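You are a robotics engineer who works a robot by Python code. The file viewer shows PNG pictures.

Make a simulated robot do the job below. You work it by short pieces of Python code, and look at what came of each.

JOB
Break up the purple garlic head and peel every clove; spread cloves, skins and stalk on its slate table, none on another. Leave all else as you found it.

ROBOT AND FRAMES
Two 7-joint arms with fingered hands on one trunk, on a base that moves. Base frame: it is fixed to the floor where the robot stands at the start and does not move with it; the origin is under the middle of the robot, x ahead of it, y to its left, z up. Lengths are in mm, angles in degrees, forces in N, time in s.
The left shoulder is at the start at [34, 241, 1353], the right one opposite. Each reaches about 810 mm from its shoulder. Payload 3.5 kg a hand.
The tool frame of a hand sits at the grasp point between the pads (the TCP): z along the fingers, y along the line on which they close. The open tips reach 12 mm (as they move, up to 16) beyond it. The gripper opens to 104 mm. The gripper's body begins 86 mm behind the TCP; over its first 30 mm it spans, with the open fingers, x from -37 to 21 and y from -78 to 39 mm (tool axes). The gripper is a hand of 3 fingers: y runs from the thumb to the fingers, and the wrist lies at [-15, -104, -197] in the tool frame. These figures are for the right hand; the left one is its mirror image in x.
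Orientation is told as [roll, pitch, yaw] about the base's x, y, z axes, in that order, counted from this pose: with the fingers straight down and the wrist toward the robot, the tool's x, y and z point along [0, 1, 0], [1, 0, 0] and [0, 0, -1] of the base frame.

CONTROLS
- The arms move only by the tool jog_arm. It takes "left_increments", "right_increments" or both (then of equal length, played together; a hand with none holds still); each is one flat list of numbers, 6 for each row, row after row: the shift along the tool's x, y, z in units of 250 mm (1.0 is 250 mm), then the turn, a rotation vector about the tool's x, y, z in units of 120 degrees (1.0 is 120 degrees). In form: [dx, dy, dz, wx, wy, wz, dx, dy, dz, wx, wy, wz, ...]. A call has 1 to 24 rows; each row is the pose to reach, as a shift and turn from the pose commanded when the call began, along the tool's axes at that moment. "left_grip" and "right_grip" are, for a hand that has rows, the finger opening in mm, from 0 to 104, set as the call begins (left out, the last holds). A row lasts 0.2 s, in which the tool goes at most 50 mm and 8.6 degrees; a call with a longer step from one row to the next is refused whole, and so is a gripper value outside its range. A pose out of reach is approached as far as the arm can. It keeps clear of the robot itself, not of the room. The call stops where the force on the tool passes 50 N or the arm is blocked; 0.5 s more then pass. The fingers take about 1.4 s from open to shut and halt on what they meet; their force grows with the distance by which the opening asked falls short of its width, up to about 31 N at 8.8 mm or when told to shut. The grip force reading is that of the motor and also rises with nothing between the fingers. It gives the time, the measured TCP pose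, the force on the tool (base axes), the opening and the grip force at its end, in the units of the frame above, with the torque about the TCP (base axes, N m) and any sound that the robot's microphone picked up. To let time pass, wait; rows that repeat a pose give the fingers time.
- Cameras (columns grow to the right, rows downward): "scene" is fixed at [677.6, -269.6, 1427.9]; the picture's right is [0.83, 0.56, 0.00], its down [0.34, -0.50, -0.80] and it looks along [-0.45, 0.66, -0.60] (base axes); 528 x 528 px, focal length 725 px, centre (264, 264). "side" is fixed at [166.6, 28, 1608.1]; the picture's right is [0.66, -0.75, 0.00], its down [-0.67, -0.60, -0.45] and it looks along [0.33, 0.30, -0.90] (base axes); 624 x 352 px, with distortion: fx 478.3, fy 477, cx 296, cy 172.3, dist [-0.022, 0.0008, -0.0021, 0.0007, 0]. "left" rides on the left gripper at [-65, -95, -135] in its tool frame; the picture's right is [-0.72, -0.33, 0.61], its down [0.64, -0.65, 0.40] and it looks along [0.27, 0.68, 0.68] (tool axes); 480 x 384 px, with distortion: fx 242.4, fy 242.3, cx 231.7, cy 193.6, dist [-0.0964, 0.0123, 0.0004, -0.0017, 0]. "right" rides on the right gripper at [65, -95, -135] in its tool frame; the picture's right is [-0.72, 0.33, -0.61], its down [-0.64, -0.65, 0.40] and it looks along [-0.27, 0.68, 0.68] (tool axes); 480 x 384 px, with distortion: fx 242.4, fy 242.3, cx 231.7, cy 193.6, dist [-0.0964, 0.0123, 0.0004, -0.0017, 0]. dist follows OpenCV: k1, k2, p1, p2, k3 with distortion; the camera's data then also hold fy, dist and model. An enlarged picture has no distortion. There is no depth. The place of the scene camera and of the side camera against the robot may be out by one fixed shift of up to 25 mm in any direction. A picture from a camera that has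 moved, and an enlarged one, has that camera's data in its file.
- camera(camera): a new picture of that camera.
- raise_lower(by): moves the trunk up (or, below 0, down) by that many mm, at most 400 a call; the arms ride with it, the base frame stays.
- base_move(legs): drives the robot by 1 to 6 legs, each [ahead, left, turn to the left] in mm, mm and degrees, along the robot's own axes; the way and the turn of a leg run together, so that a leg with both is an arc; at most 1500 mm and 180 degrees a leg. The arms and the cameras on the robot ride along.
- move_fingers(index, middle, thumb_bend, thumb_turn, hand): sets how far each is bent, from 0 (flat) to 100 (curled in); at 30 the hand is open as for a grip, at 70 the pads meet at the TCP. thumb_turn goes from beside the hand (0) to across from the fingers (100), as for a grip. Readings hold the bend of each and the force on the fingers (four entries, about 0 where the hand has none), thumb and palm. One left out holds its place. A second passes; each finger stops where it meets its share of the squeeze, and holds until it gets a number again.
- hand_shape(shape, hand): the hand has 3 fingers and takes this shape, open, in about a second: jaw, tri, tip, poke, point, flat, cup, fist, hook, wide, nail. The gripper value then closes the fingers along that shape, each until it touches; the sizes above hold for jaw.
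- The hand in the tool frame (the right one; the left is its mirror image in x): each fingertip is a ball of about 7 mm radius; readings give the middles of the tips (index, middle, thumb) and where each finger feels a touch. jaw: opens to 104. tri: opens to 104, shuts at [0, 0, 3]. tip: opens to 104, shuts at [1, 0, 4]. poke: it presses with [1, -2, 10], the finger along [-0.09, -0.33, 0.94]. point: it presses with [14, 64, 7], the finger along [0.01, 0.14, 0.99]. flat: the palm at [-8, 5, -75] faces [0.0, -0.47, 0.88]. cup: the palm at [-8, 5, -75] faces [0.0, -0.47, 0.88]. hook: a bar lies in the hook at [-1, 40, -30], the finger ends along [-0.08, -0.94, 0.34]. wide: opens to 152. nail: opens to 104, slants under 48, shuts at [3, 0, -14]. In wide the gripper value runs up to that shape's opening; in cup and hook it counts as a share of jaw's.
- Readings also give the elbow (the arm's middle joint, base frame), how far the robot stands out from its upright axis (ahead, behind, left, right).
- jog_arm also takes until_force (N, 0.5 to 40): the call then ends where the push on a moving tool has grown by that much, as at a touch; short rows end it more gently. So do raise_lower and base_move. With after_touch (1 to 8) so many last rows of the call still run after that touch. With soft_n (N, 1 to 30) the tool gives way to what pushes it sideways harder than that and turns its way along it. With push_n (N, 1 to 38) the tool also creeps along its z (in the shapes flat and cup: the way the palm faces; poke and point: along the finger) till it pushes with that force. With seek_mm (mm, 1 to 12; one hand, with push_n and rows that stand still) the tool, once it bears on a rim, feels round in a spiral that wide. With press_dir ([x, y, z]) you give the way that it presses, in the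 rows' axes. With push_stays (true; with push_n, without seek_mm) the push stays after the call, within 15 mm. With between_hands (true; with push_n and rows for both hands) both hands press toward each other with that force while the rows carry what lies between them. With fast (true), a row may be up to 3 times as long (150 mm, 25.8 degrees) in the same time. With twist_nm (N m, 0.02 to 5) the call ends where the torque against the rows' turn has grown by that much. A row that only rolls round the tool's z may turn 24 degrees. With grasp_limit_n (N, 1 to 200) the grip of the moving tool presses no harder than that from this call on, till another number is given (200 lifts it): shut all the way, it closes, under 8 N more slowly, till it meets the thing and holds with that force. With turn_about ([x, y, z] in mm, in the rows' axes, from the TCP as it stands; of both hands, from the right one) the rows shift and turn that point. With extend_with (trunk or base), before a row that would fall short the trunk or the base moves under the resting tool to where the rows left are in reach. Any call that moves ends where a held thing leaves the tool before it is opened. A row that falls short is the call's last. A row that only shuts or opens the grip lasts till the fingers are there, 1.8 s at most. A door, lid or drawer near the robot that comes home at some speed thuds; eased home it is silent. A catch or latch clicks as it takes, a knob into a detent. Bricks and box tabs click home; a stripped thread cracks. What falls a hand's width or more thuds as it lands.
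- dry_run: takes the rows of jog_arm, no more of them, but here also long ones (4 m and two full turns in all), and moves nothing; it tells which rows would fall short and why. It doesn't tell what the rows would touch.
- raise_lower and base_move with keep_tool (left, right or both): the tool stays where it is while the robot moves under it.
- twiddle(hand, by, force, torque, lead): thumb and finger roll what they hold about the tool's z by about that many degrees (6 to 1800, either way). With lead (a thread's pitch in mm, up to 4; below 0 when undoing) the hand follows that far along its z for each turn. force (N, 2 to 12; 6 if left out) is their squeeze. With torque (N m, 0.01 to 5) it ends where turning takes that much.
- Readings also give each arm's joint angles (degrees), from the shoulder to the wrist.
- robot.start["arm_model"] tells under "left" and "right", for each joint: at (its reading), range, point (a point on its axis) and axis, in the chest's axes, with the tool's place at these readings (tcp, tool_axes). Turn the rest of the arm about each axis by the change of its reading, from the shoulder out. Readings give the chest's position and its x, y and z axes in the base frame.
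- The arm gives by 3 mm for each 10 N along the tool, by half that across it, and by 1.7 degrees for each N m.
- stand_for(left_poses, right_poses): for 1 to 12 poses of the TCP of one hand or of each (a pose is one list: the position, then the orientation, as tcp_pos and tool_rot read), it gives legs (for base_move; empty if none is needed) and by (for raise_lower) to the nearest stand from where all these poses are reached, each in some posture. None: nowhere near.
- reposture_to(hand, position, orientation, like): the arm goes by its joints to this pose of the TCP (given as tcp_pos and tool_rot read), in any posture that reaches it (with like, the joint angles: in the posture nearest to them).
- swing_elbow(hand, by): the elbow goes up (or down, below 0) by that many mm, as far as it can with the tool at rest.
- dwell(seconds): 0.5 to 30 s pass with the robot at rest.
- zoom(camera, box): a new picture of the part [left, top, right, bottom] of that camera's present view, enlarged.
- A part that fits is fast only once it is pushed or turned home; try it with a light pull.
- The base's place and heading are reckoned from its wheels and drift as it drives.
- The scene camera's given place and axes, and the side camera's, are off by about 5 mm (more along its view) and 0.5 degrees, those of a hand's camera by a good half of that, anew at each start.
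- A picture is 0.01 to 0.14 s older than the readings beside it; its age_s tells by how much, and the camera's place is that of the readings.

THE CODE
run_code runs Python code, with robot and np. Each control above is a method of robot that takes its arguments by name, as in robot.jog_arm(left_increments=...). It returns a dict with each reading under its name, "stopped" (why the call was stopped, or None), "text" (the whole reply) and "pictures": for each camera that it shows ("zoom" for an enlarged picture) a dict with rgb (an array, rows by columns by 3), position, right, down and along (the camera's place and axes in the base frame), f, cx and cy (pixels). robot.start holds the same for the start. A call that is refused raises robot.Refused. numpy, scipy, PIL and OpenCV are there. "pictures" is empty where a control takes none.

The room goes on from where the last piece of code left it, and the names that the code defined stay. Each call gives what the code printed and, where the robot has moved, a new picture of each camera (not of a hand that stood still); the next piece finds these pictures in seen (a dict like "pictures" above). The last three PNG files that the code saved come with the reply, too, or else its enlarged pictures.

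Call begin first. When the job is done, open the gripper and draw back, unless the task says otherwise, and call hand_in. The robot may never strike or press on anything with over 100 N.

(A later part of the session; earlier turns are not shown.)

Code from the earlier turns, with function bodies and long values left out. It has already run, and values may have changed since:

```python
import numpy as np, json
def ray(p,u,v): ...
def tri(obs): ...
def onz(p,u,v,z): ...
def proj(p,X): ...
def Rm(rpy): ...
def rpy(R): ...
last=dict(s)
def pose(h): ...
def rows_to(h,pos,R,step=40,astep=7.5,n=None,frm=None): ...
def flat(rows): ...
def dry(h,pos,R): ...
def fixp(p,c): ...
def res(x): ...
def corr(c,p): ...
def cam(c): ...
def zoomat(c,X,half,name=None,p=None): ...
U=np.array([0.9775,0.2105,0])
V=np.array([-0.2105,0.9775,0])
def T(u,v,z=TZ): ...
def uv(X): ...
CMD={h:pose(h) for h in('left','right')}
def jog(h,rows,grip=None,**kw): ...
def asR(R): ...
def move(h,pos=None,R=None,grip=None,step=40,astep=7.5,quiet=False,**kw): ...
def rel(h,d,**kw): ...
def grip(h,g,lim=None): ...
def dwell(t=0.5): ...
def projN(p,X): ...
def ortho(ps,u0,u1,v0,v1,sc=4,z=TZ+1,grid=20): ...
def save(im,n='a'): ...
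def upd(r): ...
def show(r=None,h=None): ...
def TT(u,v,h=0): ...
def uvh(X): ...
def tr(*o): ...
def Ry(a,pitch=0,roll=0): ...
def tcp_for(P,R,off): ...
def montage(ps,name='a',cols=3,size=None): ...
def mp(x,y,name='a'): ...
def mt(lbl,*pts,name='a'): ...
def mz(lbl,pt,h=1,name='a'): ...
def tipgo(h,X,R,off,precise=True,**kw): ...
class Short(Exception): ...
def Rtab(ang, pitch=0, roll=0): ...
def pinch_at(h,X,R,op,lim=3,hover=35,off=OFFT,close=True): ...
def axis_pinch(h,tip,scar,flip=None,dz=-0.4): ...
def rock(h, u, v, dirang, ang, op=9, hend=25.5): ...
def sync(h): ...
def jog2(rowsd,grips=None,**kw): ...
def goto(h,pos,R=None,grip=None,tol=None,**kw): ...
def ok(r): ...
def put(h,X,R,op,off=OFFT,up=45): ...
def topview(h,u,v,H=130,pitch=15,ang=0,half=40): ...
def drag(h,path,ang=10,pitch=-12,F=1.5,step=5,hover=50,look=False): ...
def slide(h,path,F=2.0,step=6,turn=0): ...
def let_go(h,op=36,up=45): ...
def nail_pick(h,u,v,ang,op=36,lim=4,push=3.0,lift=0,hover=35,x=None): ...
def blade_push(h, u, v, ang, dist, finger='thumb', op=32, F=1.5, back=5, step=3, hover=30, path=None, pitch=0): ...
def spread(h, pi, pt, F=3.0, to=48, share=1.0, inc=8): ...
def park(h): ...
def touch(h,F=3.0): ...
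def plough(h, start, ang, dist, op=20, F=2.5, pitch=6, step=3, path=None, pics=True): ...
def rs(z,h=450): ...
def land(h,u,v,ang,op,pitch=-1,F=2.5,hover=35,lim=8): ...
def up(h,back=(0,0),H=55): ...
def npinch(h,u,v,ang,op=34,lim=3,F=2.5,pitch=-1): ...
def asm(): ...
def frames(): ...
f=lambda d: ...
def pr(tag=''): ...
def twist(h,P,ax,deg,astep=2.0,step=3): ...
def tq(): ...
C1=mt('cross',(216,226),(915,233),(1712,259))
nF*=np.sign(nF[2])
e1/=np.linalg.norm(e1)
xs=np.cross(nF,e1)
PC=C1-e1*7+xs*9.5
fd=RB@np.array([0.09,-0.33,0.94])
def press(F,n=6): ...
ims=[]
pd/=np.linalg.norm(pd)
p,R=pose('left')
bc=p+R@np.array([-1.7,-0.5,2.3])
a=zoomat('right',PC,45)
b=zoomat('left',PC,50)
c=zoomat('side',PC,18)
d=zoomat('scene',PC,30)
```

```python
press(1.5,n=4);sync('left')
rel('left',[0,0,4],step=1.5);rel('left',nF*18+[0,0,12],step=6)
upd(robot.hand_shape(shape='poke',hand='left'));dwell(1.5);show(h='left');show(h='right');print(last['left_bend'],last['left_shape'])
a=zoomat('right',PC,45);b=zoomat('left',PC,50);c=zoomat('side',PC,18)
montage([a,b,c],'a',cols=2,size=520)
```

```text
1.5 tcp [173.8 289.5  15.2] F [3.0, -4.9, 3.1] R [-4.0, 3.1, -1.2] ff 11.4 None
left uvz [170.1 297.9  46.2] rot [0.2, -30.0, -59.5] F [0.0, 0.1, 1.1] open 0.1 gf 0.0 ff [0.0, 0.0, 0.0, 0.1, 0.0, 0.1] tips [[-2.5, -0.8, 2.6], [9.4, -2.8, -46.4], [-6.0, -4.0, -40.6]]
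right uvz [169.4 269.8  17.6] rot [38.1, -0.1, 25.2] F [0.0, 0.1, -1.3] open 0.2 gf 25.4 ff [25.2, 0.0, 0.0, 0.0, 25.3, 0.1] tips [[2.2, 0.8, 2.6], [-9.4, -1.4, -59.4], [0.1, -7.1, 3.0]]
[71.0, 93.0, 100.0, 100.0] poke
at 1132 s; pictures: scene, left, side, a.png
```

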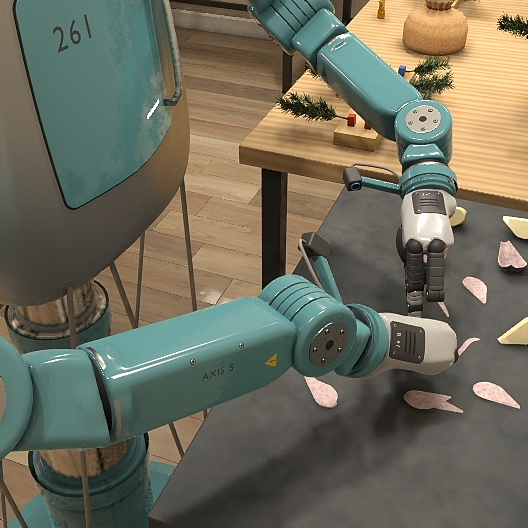

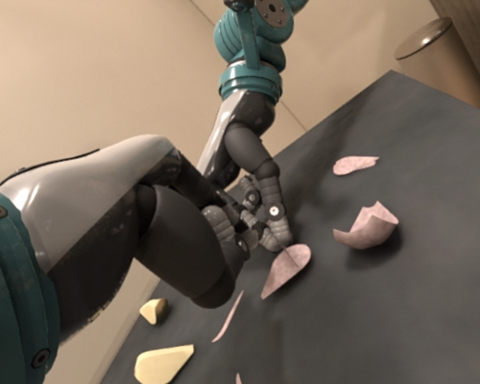

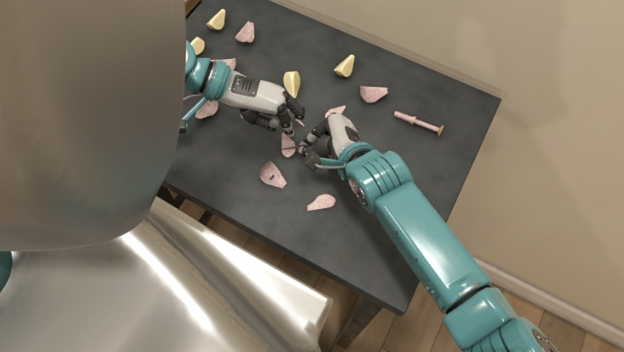

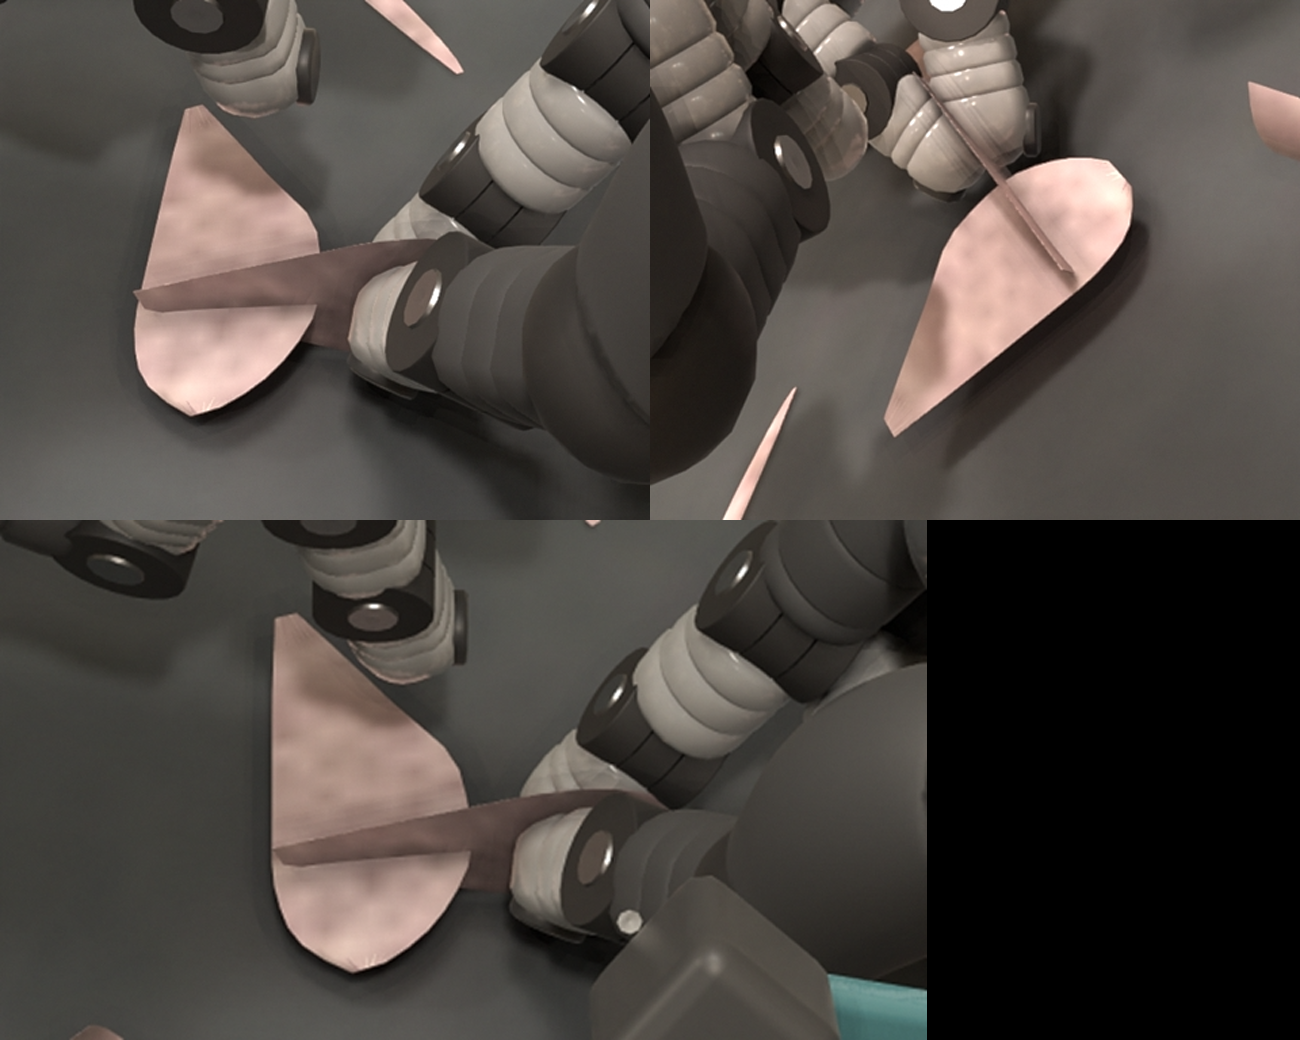

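```python
T1=mt('stand tip',(135,291),(1072,273),(274,850))
T2=mt('flat tip',(194,107),(890,426),(286,616))
B3=mt('flat base',(193,415),(1131,187),(354,972))
C1=mt('cross',(316,305),(1009,181),(470,851))
K1=mt('flat corner',(308,213),(944,247),(446,747))
nF=np.cross(T2-B3,(C1+K1)/2-B3);nF/=np.linalg.norm(nF);nF*=np.sign(nF[2])
e1=C1-T1;e1-=nF*(e1@nF);e1/=np.linalg.norm(e1);xs=np.cross(nF,e1)
print(f(nF),f(e1),f(xs),'K1 rel',np.round([(K1-C1)@e1,(K1-C1)@xs],1))
print(CMD['right'][0],pose('right')[0],last.get('base'),[k for k in last if 'base' in k or 'chest' in k])
```

```text
stand tip [149.6 306.1  11. ] [1.0, 1.5, 0.5]
flat tip [179.2 321.3  11.1] [0.5, 1.0, 0.6]
flat base [141.9 290.2   6.9] [0.5, 0.7, 0.2]
cross [160.5 284.6  12.5] [0.6, 1.1, 0.6]
flat corner [171.4 294.1  13.5] [0.5, 1.0, 0.5]
[-0.24  0.16  0.96] [ 0.42 -0.87  0.25] [0.88 0.46 0.14] K1 rel [-3.5 14. ]
[492.4  272.62 878.37] [489.3 274.4 877.6] None ['chest position', 'chest axes']
at 1132 s; pictures: none, as the robot has not moved
```

```python
mt('odd tip (hand cams)',(461,72),(795,388))
print(last['chest position'],last['chest axes'])
print(last['text'][:1500] if 'text' in last else '')
```

```text
odd tip (hand cams) [215.3 297.1   0.9] [0.9, 0.9]
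[99.1, 146.2, 1333.6] [[0.9777, 0.2044, -0.0475], [-0.2046, 0.9788, 0.0], [0.0465, 0.0097, 0.9989]]
t: 1132.3
left_tcp_pos: [484.1, 302.1, 906.2]
left_tool_rot: [0.2, -30.0, -59.5]
left_wrist_force: [0.0, 0.1, 1.1]
left_mean force: [0.02, -0.03, -0.01]
left_ft_torque: [-0.01, 0.0, -0.01]
left_opening: 0.1
left_grip_force: 0.0
left_shape: poke
left_bend: [71.0, 93.0, 100.0, 100.0]
left_finger forces: [0.0, 0.0, 0.0, 0.1, 0.0, 0.1]
left_fingertips: [[-2.5, -0.8, 2.6], [9.4, -2.8, -46.4], [-6.0, -4.0, -40.6]]
left_joint angles: [25.6, 36.7, -50.5, 86.9, 109.2, -34.0, -78.4]
left_elbow: [150.1, 567.5, 1104.2]
right_tcp_pos: [489.3, 274.4, 877.6]
right_tool_rot: [38.1, -0.1, 25.2]
right_wrist_force: [0.0, 0.1, -1.3]
right_mean force: [-0.02, 0.05, 0.15]
right_ft_torque: [0.0, 0.0, -0.01]
right_opening: 0.2
right_grip_force: 25.4
right_shape: tip
right_bend: [71.0, 100.0, 70.0, 100.0]
right_finger forces: [25.2, 0.0, 0.0, 0.0, 25.3, 0.1]
right_fingertips: [[2.2, 0.8, 2.6], [-9.4, -1.4, -59.4], [0.1, -7.1, 3.0]]
right_touch: [[0.8, -2.1, 3.2], -, [0.8, -3.4, 3.1]]
right_joint angles: [32.6, 21.3, -66.6, 85.7, 30.1, -30.2, 60.2]
right_elbow: [338.6, -136.1, 1087.0]
trunk travel left (down, up): [-429.0, 325.0]
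robot x, y, heading: [83.4, 140.6, 11.6]
stands out: [483.0, 240.0, 481.0, 399.0]
chest position: [99.1, 146.2, 1333.6]
chest axes: [[0.9777, 0.2044, -0.0475], [-0.2046, 0.9788, 0.0], [0.0465, 0.0097, 0.9989]]
at 1132 s; pictures: none, as the robot has not moved
```

```python
sync('right');grip('right',0,4);dwell(0.5)
yawB=np.degrees(np.arctan2(e1@V,e1@U));RB=Rtab(yawB,-33);offP=np.array([-1.8,-0.3,2.8])
G=C1-e1*10+xs*9.5+nF*7.5
ok(move('left',tcp_for(G+[0,0,10],RB,offP),RB,step=8))
r=move('left',tcp_for(G+[0,0,-12],RB,offP),RB,step=1.2,until_force=4,quiet=True);show(h='left');show(h='right')
grip('right',0,28);dwell(0.5);show(h='left');show(h='right')
sync('left');rel('left',[0,0,4],step=1.5);rel('left',nF*18+[0,0,12],step=6);show(h='left');show(h='right')
a=zoomat('right',PC,45);b=zoomat('left',PC,50);c=zoomat('side',PC,18)
montage([a,b,c],'a',cols=2,size=520)
```

```text
left uvz [162.8 301.5  12.2] rot [0.0, -32.9, -52.2] F [-0.3, 0.4, 1.1] open 0.1 gf 0.0 ff [1.9, 0.0, 0.0, 0.1, 0.1, 0.0] tips [[-2.2, -1.1, 1.8], [9.4, -2.8, -46.4], [-6.0, -4.0, -40.6]]
right uvz [170.7 270.5  17.3] rot [38.2, -0.1, 25.3] F [-0.6, 0.2, 0.8] open 0.2 gf 3.8 ff [5.4, 0.1, 0.0, 0.1, 5.7, 0.1] tips [[2.0, 1.1, 3.6], [-8.8, -3.9, -55.7], [-0.3, -9.0, 1.6]]
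left uvz [162.6 301.7  12.2] rot [0.0, -32.9, -52.2] F [-0.6, 0.0, 2.2] open 0.1 gf 0.0 ff [1.7, 0.1, 0.0, 0.0, 0.0, 0.0] tips [[-2.2, 1.2, 2.0], [9.4, -2.8, -46.4], [-6.0, -4.0, -40.6]]
right uvz [170.8 270.4  17.2] rot [38.2, -0.2, 25.3] F [0.1, 0.7, -0.1] open 0.2 gf 28.3 ff [27.7, 0.0, 0.0, 0.1, 27.7, 0.1] tips [[2.0, 1.1, 3.6], [-8.7, -2.2, -57.4], [-1.5, -7.0, 3.2]]
left uvz [158.  302.8  45.8] rot [0.1, -32.9, -52.4] F [0.6, -0.5, 0.7] open 0.1 gf 0.0 ff [0.0, 0.0, 0.1, 0.0, 0.1, 0.1] tips [[-1.7, 0.6, 3.5], [9.4, -2.8, -46.4], [-6.0, -4.0, -40.6]]
right uvz [170.9 270.2  17.4] rot [38.2, -0.2, 25.3] F [0.0, -0.5, 0.2] open 0.2 gf 27.8 ff [28.4, 0.0, 0.1, 0.1, 28.5, 0.0] tips [[2.0, 1.1, 3.6], [-9.0, -1.4, -58.7], [-1.9, -5.7, 2.3]]
at 1142 s; pictures: scene, left, side, a.png
```

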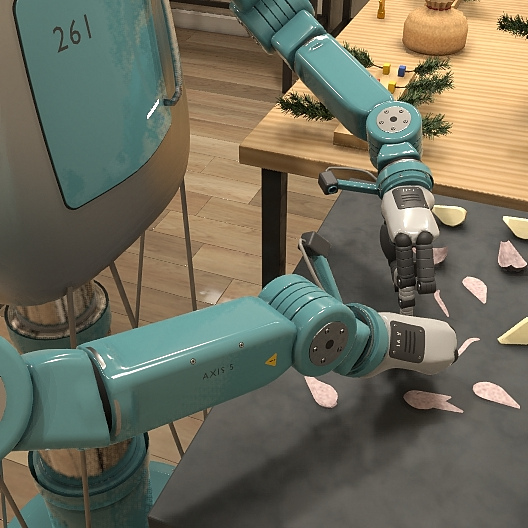

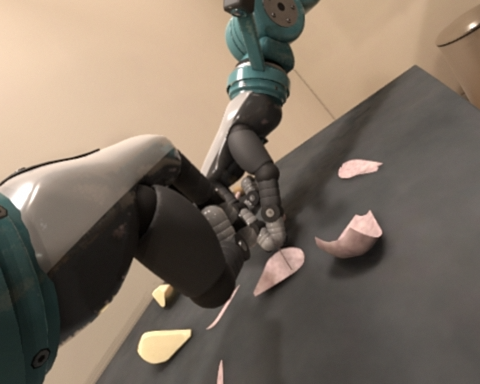

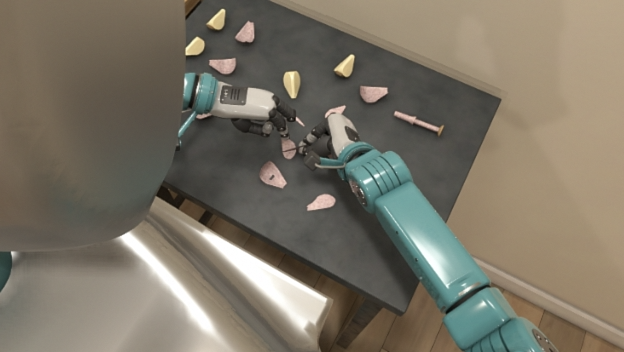

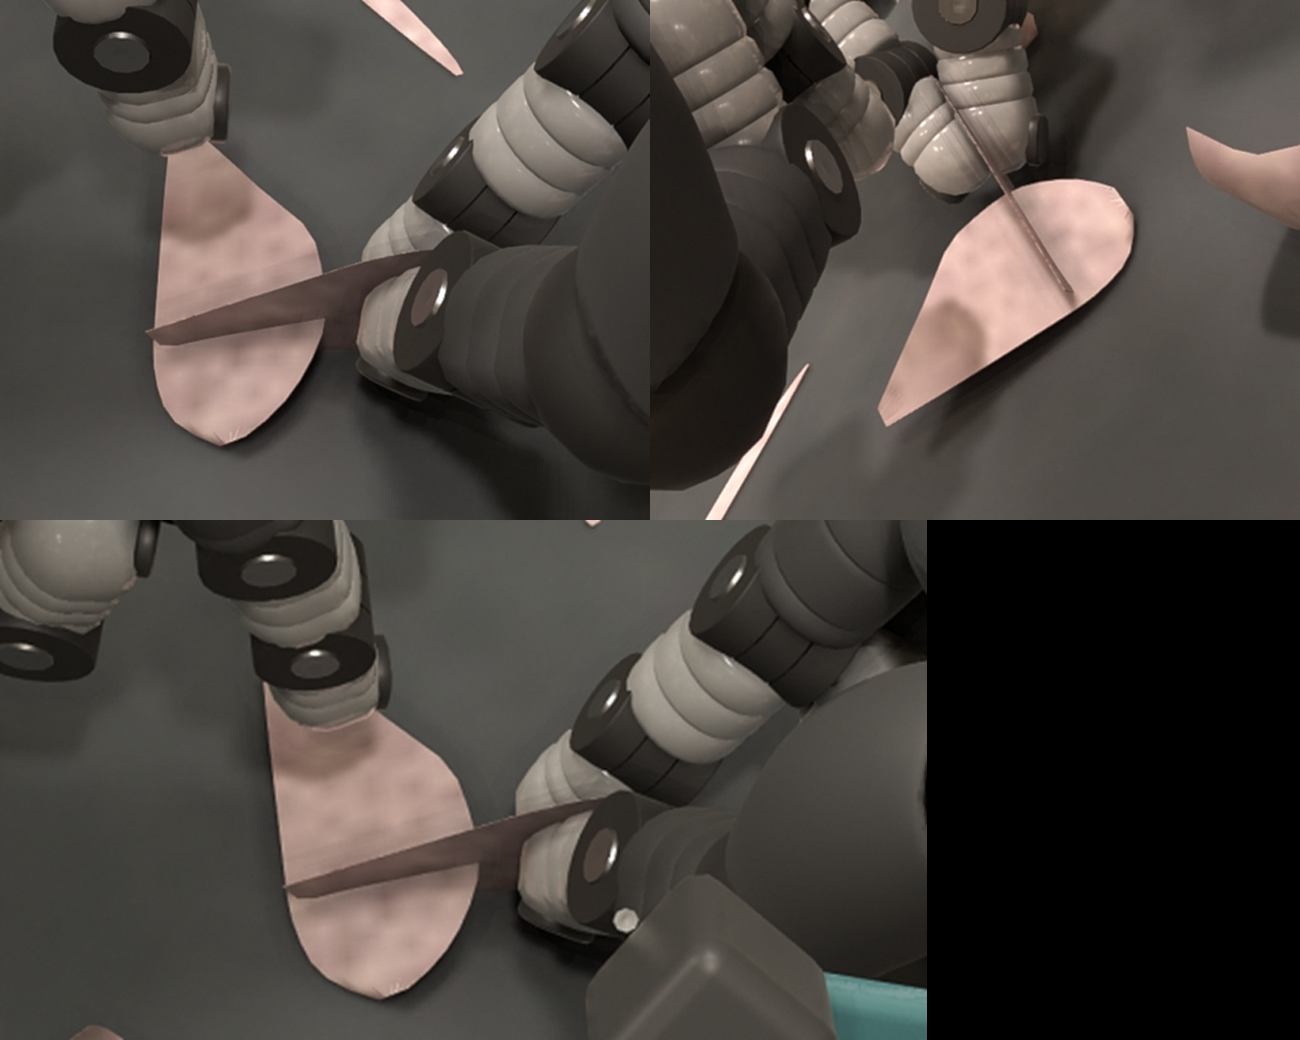

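```python
T1=mt('stand tip',(146,332),(1072,294),(285,887))
B3=mt('flat base',(223,445),(1134,216),(381,998))
C1=mt('cross',(324,318),(1012,194),(478,863))
K1=mt('flat corner',(302,222),(945,252),(441,756))
nF=np.array([0,0,1.]);e1=C1-T1;e1[2]=0;e1/=np.linalg.norm(e1);xs=np.cross(nF,e1)
e1,nF=e1*np.cos(.42)+nF*np.sin(.42),nF*np.cos(.42)-e1*np.sin(.42)
print(f(nF),f(e1),f(xs),'K1 rel',np.round([(K1-C1)@e1,(K1-C1)@xs,(K1-C1)@nF],1))
yawB=np.degrees(np.arctan2(e1@V,e1@U));RB=Rtab(yawB,-33);fd=RB@np.array([0.09,-0.33,0.94])
G=C1-e1*5.5+xs*9.2+nF*7.5
ok(move('left',tcp_for(G+nF*10,RB,offP),RB,step=8))
r=move('left',tcp_for(G-nF*6,RB,offP),RB,step=1.2,until_force=3,quiet=True);show(h='left');show(h='right')
pd=-nF*0.6+np.array([0,0,-1.])*0.4;pd/=np.linalg.norm(pd);print(f(pd),f(fd))
ims=[]
press(8);show(h='left');ims+=[zoomat('right',PC,45),zoomat('side',PC,18)]
montage(ims,'a',cols=2,size=520)
```

```text
stand tip [148.6 304.    5.7] [0.4, 0.5, 0.2]
flat base [143.3 287.1   1.3] [0.2, 0.2, 0.1]
cross [161.2 283.7  10.6] [0.2, 0.1, 0.2]
flat corner [170.9 294.6  12.6] [0.2, 0.1, 0.2]
[-0.21  0.35  0.91] [ 0.48 -0.78  0.41] [ 0.85  0.53 -0.  ] K1 rel [-2.9 14.   3.5]
left uvz [167.2 294.5  15.1] rot [0.1, -33.0, -46.2] F [1.2, -0.8, 1.2] open 0.1 gf 0.0 ff [1.6, 0.0, 0.1, 0.0, 0.0, 0.1] tips [[-1.7, 0.6, 3.5], [9.4, -2.8, -46.4], [-6.0, -4.0, -40.6]]
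right uvz [170.7 270.5  17. ] rot [38.2, -0.1, 25.4] F [-0.2, -0.4, -1.0] open 0.2 gf 28.6 ff [29.2, 0.1, 0.0, 0.0, 29.5, 0.0] tips [[1.3, 2.7, 4.6], [-9.0, -1.4, -58.7], [0.3, -6.0, 3.2]]
[ 0.13 -0.21 -0.97] [ 0.2  -0.15 -0.97]
8 tcp [167.5 295.3  12.9] F [-0.5, 0.6, 8.6] R [1.2, 0.5, -0.2] ff 9.2 None
left uvz [167.5 295.3  12.9] rot [0.1, -33.2, -46.1] F [-0.5, 0.6, 8.6] open 0.1 gf 0.1 ff [9.2, 0.0, 0.1, 0.0, 0.1, 0.1] tips [[-2.1, -0.6, 3.3], [9.4, -2.8, -46.4], [-6.0, -4.0, -40.6]]
at 1149 s; pictures: scene, left, side, a.png
```

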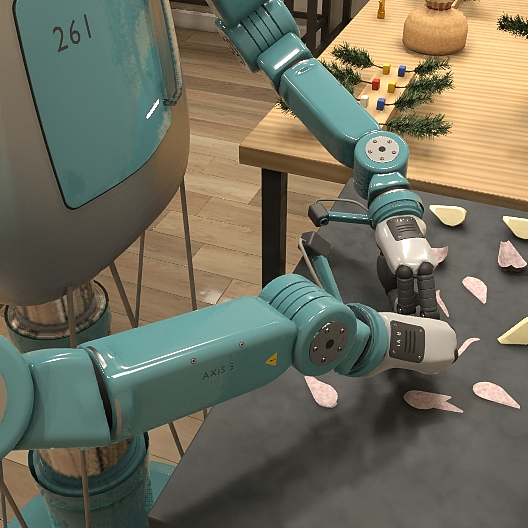

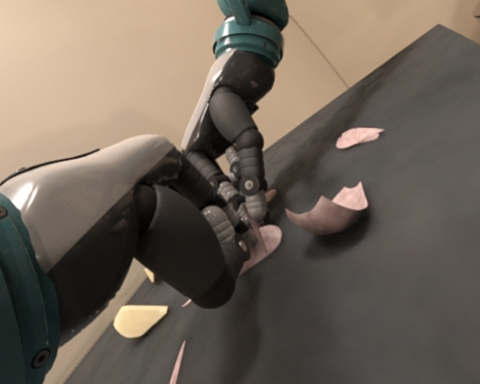

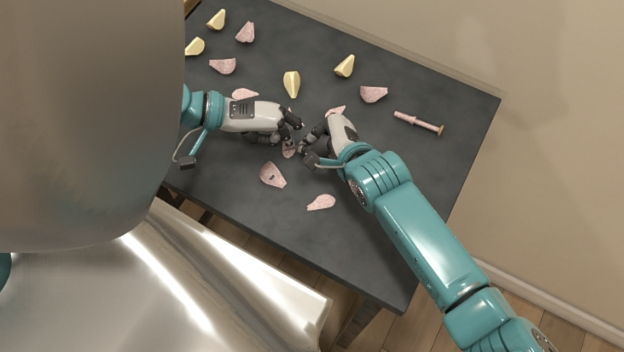

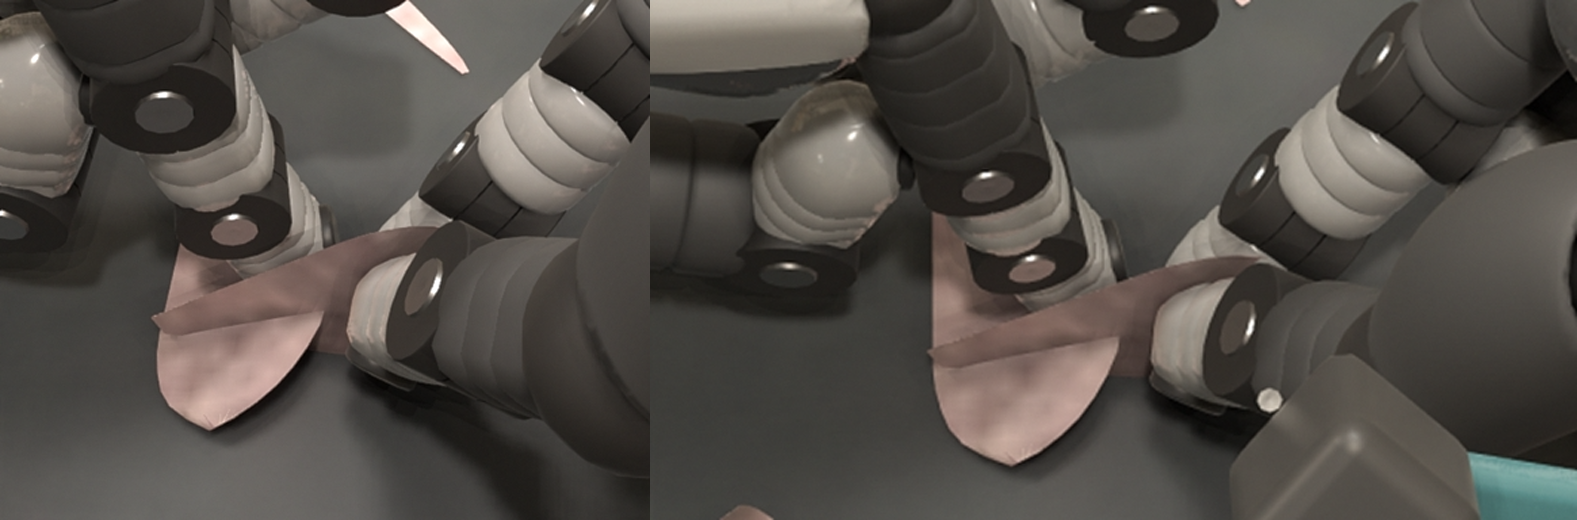

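```python
ims=[]
for F in (18,28,37):
    press(F);print('   tip',last['left_fingertips'][0]);ims.append(zoomat('right',PC,45))
    if last['left_fingertips'][0][1]<-5: break
ims.append(zoomat('left',PC,50))
montage(ims,'a',cols=2,size=520)
```

```text
18 tcp [168.3 295.2  11.2] F [-5.7, 3.9, 16.3] R [3.0, -0.3, -2.4] ff 18.1 None
   tip [-2.2, -0.5, 3.4]
28 tcp [169.2 295.5  12.2] F [-6.5, 4.4, 26.4] R [2.7, -0.2, -2.2] ff 27.8 None
   tip [-2.1, -1.3, 2.4]
37 tcp [169.8 294.2  11.8] F [-6.0, 5.3, 35.1] R [3.9, 0.1, -2.2] ff 35.9 None
   tip [-3.7, -2.8, 1.4]
at 1154 s; pictures: scene, left, side, a.png
```

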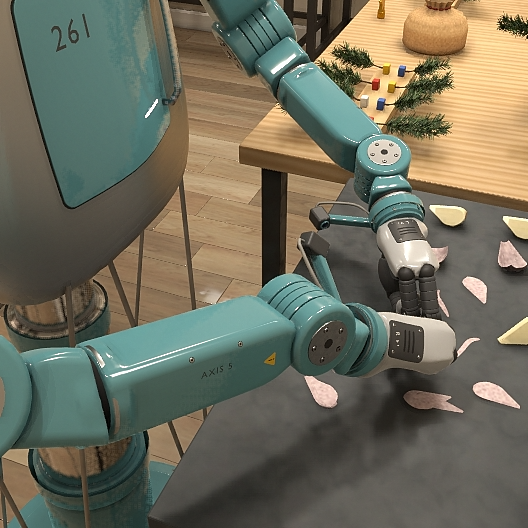

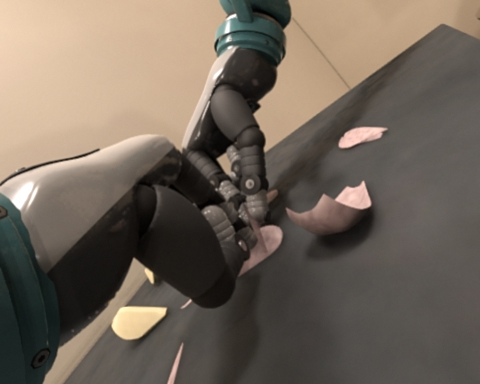

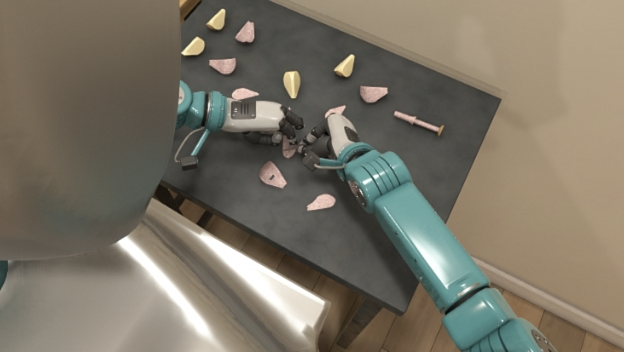

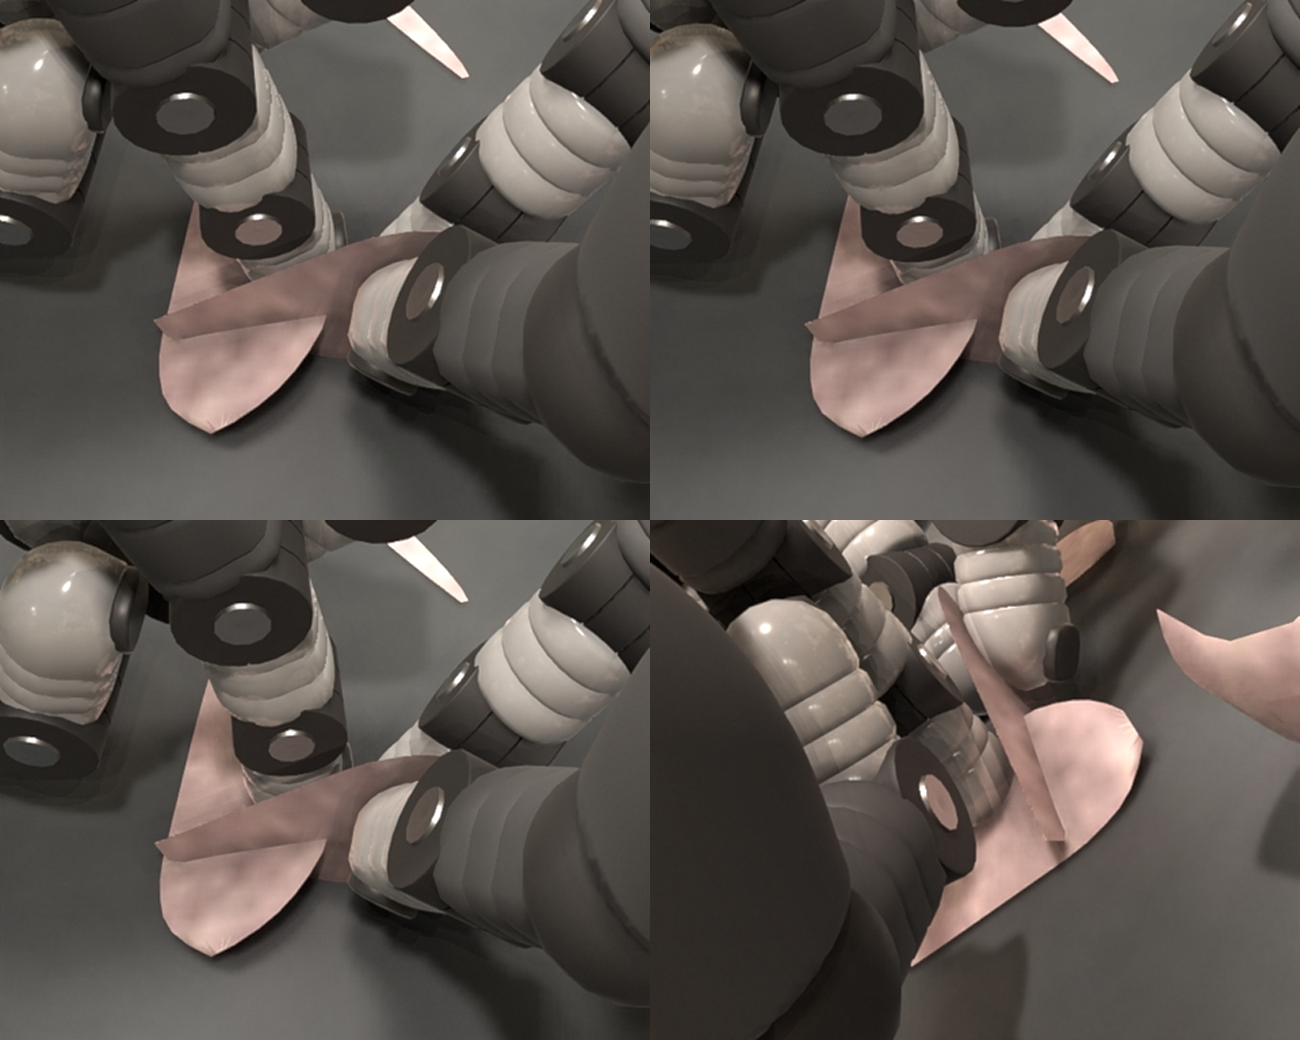

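```python
sync('right');ims=[]
for k in range(7):
    r=rel('right',nF*3,step=1);dwell(0.5)
    FL=np.array(last['left_wrist_force']);FR=np.array(last['right_wrist_force'])
    print(k,'L',FL,'R',FR,'Rpos',uvh(pose('right')[0]).round(1),'Ltip',last['left_fingertips'][0],r['stopped'])
    if k in (1,3,5,6): ims.append(zoomat('right',PC,45))
    if r['stopped'] or np.linalg.norm(FL)>44 or np.linalg.norm(FL)<22: ims.append(zoomat('right',PC,45));break
montage(ims[-4:],'a',cols=2,size=520)
```

```text
0 L [-3.2  2.5 35.8] R [ 4.   0.  -5.7] Rpos [169.3 270.3  17.5] Ltip [-2.4, -5.6, 1.4] None
1 L [-3.6  1.5 36.1] R [ 5.6  0.7 -9.1] Rpos [168.1 270.2  17.3] Ltip [-2.4, -5.6, 1.4] None
2 L [-9.1  7.3 36.6] R [  7.2  -1.1 -13.7] Rpos [167.7 270.4  17.8] Ltip [-3.3, -2.8, 2.5] None
3 L [-11.7   8.4  36.4] R [  7.3  -2.  -17. ] Rpos [166.6 268.8  19.7] Ltip [-2.1, -1.9, 2.1] None
4 L [-13.1   9.5  36.6] R [  6.6   1.3 -14.2] Rpos [165.3 273.3  22.5] Ltip [-2.1, -0.4, 3.4] None
5 L [-11.5   9.1  34.9] R [  5.7  -1.4 -16.7] Rpos [165.2 273.3  25.2] Ltip [-2.7, 1.2, 1.9] None
6 L [-4.8  3.5 35. ] R [  5.3  -0.2 -14.6] Rpos [163.4 274.7  28.2] Ltip [-2.6, -4.1, 1.2] None
at 1165 s; pictures: scene, right, side, a.png
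```

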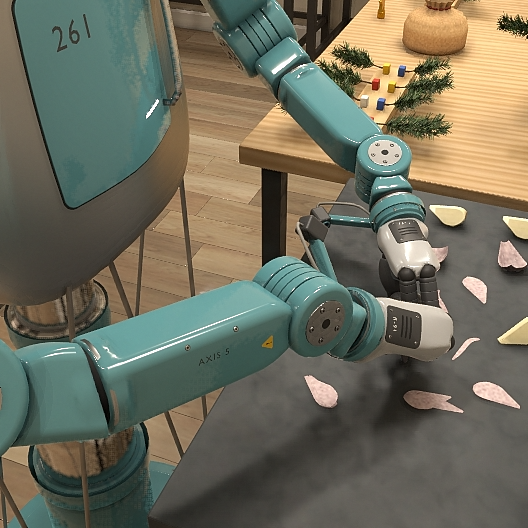

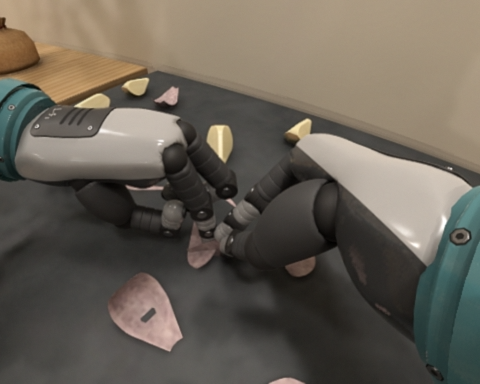

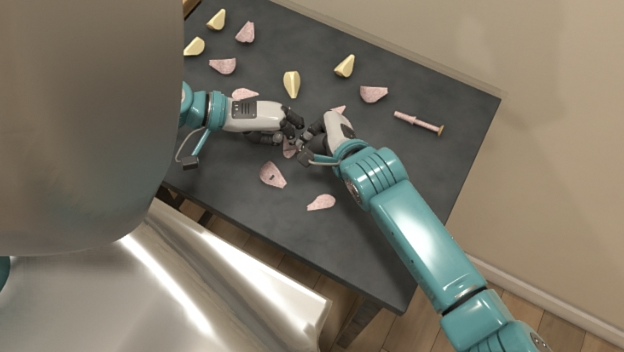

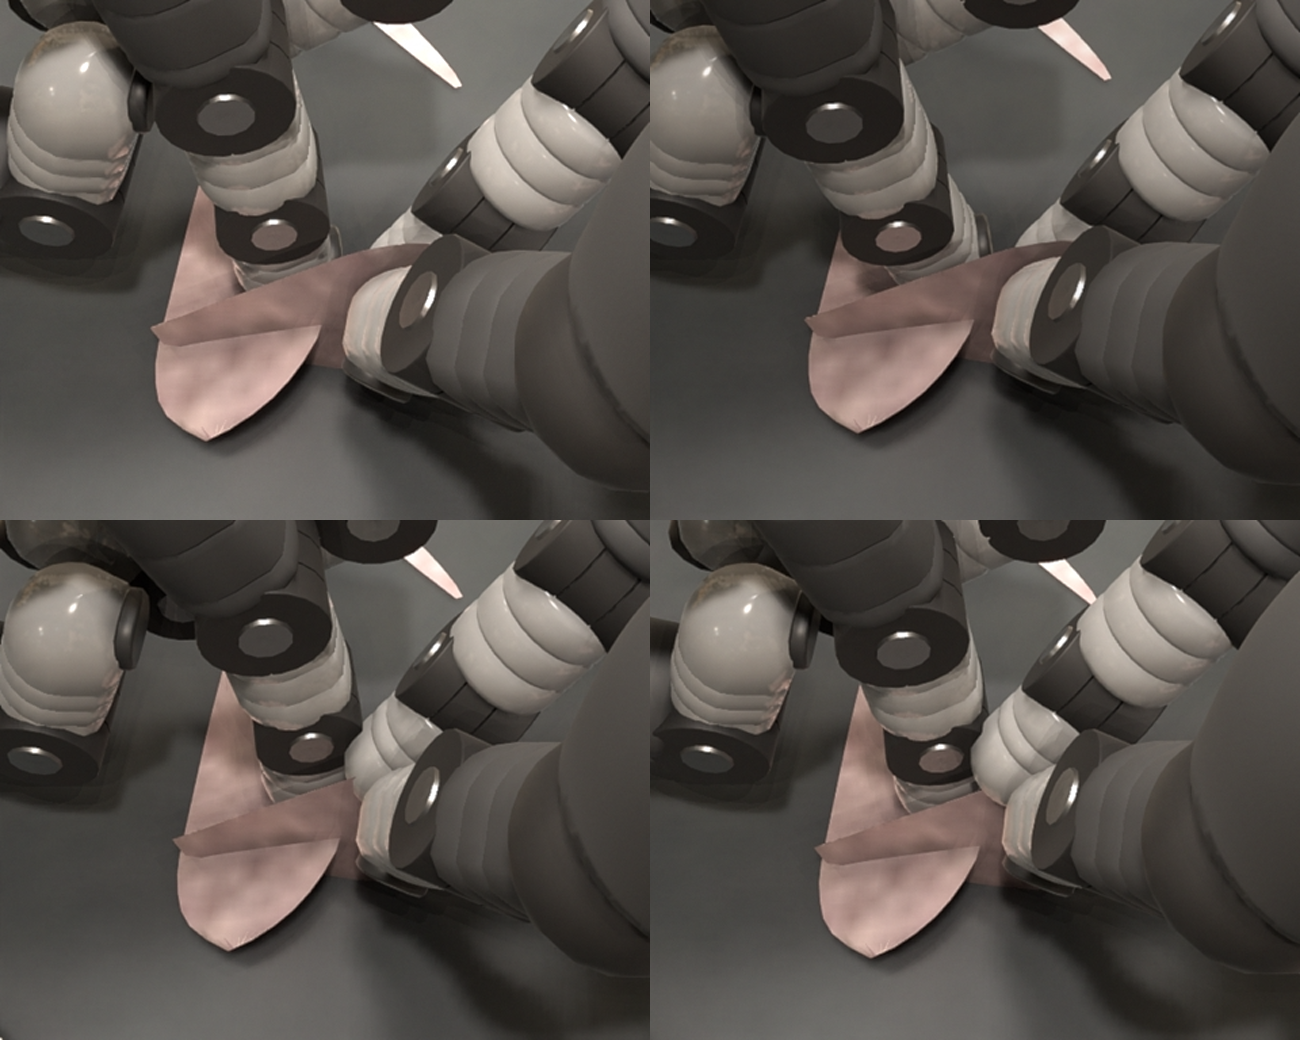

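```python
for k in range(6):
    FR=np.array(last['right_wrist_force'])
    if np.linalg.norm(FR)<2.5: break
    rel('right',FR/np.linalg.norm(FR)*min(4,np.linalg.norm(FR)*0.7),step=1.2);dwell(0.5);print(last['right_wrist_force'],last['left_wrist_force'])
grip('right',0,8)
for F in (22,10,3): press(F,n=5)
sync('left');sync('right');grip('right',26);dwell(0.6)
rel('left',[0,0,4],step=1.5);rel('left',nF*30+[0,0,25],step=8)
rel('right',[0,0,40],step=8)
ok(move('left',TT(200,480,170),Rtab(-60,-15)))
ok(move('right',TT(200,190,120),Rtab(30)))
X=TT(162,290,8)
a=zoomat('right',X,40);b=zoomat('scene',X,35);c=zoomat('side',X,22);d=zoomat('left',X,30)
montage([a,b,c,d],'a',cols=2,size=520)
```

```text
[2.4, -2.7, -9.5] [1.0, 0.8, 35.8]
[0.7, -3.6, -1.9] [-1.2, 1.1, 34.5]
[1.7, 0.1, -2.8] [-4.8, 5.6, 33.2]
[-2.4, -1.0, 1.8] [0.5, 2.2, 33.7]
[0.3, 5.1, -3.1] [0.3, 1.9, 33.4]
[-1.6, -3.8, 5.0] [0.5, 2.2, 34.0]
22 tcp [173.3 291.7  12.9] F [3.2, 0.2, 23.3] R [-1.0, -5.1, 2.9] ff 40.7 None
10 tcp [171.5 292.6  13.4] F [5.0, -0.4, 13.6] R [-1.8, -3.5, 2.9] ff 34.1 None
3 tcp [169.5 295.   14.2] F [6.2, -2.0, 5.0] R [-2.7, -2.4, 3.5] ff 24.3 None
at 1190 s; pictures: scene, right, left, side, a.png
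```

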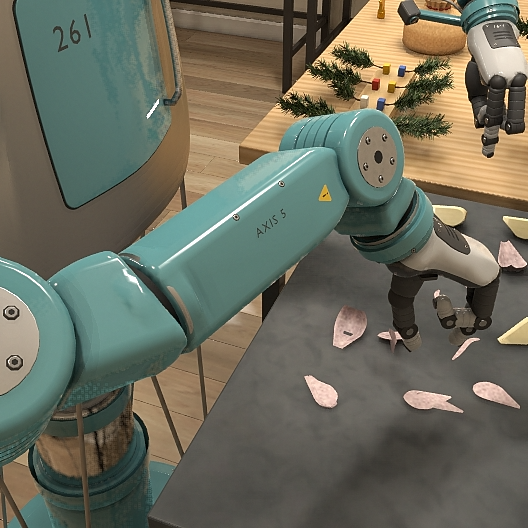

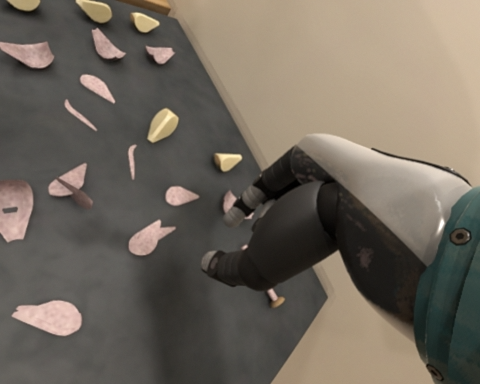

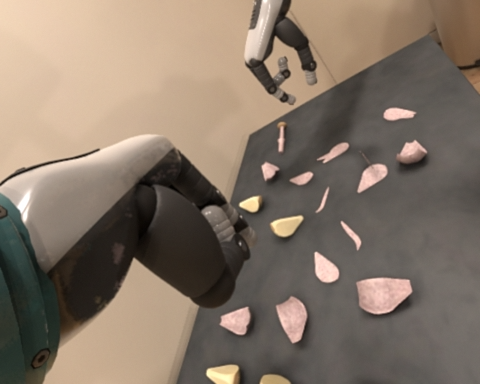

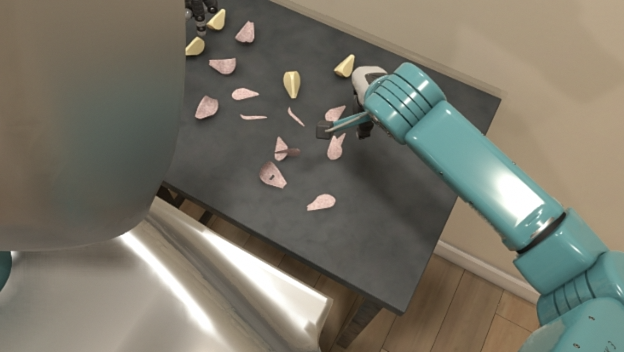

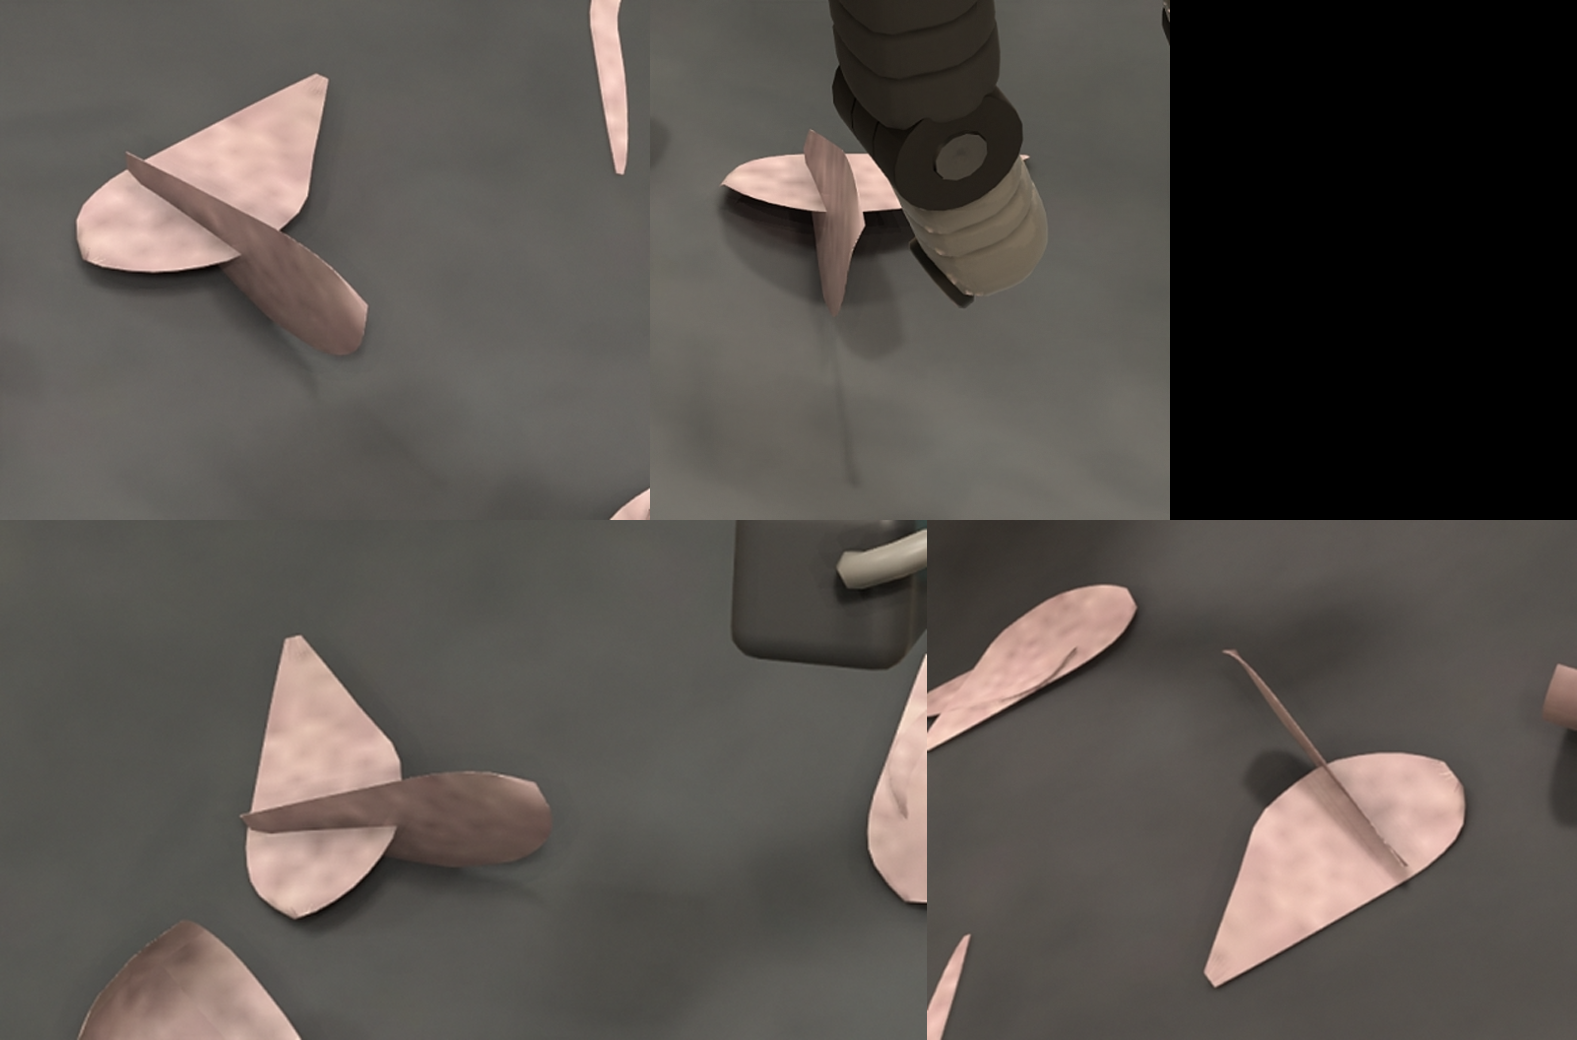

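```python
T1=mt('stand tip',(127,153),(812,130),(241,816),(1407,865))
B1=mt('stand base top',(367,306),(864,224),(536,782),(1236,651))
C1=mt('cross',(241,256),(827,211),(396,826))
t=uv(T1);bb=uv(B1);dd=(t-bb)/np.linalg.norm(t-bb);angS=np.degrees(np.arctan2(dd[1],dd[0]));print(angS)
park('right')
upd(robot.hand_shape(shape='tip',hand='left'))
pp=uv(C1)-dd*13;R=Rtab(angS-90)
ok(move('left',TT(pp[0]+20,pp[1]+30,100),R,grip=28))
pinch_at('left',TT(*pp,16),R,28,lim=5,close=True)
rel('left',[0,0,30],step=5)
ok(move('left',TT(150,305,48),Rtab(-82),step=15,astep=5))
put('left',TT(150,305,16),Rtab(-82),26,up=50)
upd(robot.hand_shape(shape='poke',hand='left'))
ok(move('left',TT(215,400,120),Rtab(-50,0)))
upd(robot.hand_shape(shape='poke',hand='right'))
ok(move('right',TT(200,170,120),Rtab(50)))
X=TT(168,300,8)
a=zoomat('right',X,40);b=zoomat('scene',X,35);c=zoomat('side',X,22);d=zoomat('left',X,40)
montage([a,b,c,d],'a',cols=2,size=520)
```

```text
stand tip [140.8 316.3   4.8] [0.2, 0.4, 0.5, 0.4]
stand base top [156.5 275.   26.1] [0.4, 0.5, 0.6, 1.5]
cross [148.5 293.9   9.2] [0.3, 0.1, 0.3]
110.80263691342078
left uvz [153.3 281.9  19.6] rot [-0.2, 0.2, 33.1] F [0.2, 0.2, -0.1] open 28.7 gf 0.0 ff [0.1, 0.0, 0.0, 0.1, 0.0, 0.0] tips [[0.2, 21.2, 3.9], [8.9, -4.3, -46.2], [-0.2, -21.7, 2.6]]
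left uvz [153.1 282.   19.6] rot [-0.2, 0.2, 33.1] F [0.2, 0.2, -0.2] open 0.0 gf 4.8 ff [4.6, 0.0, 0.0, 0.1, 4.5, 0.1] tips [[-1.1, 4.8, 4.0], [9.4, -4.0, -55.6], [0.1, -7.1, 2.1]]
at 1220 s; pictures: scene, right, left, side, a.png
```

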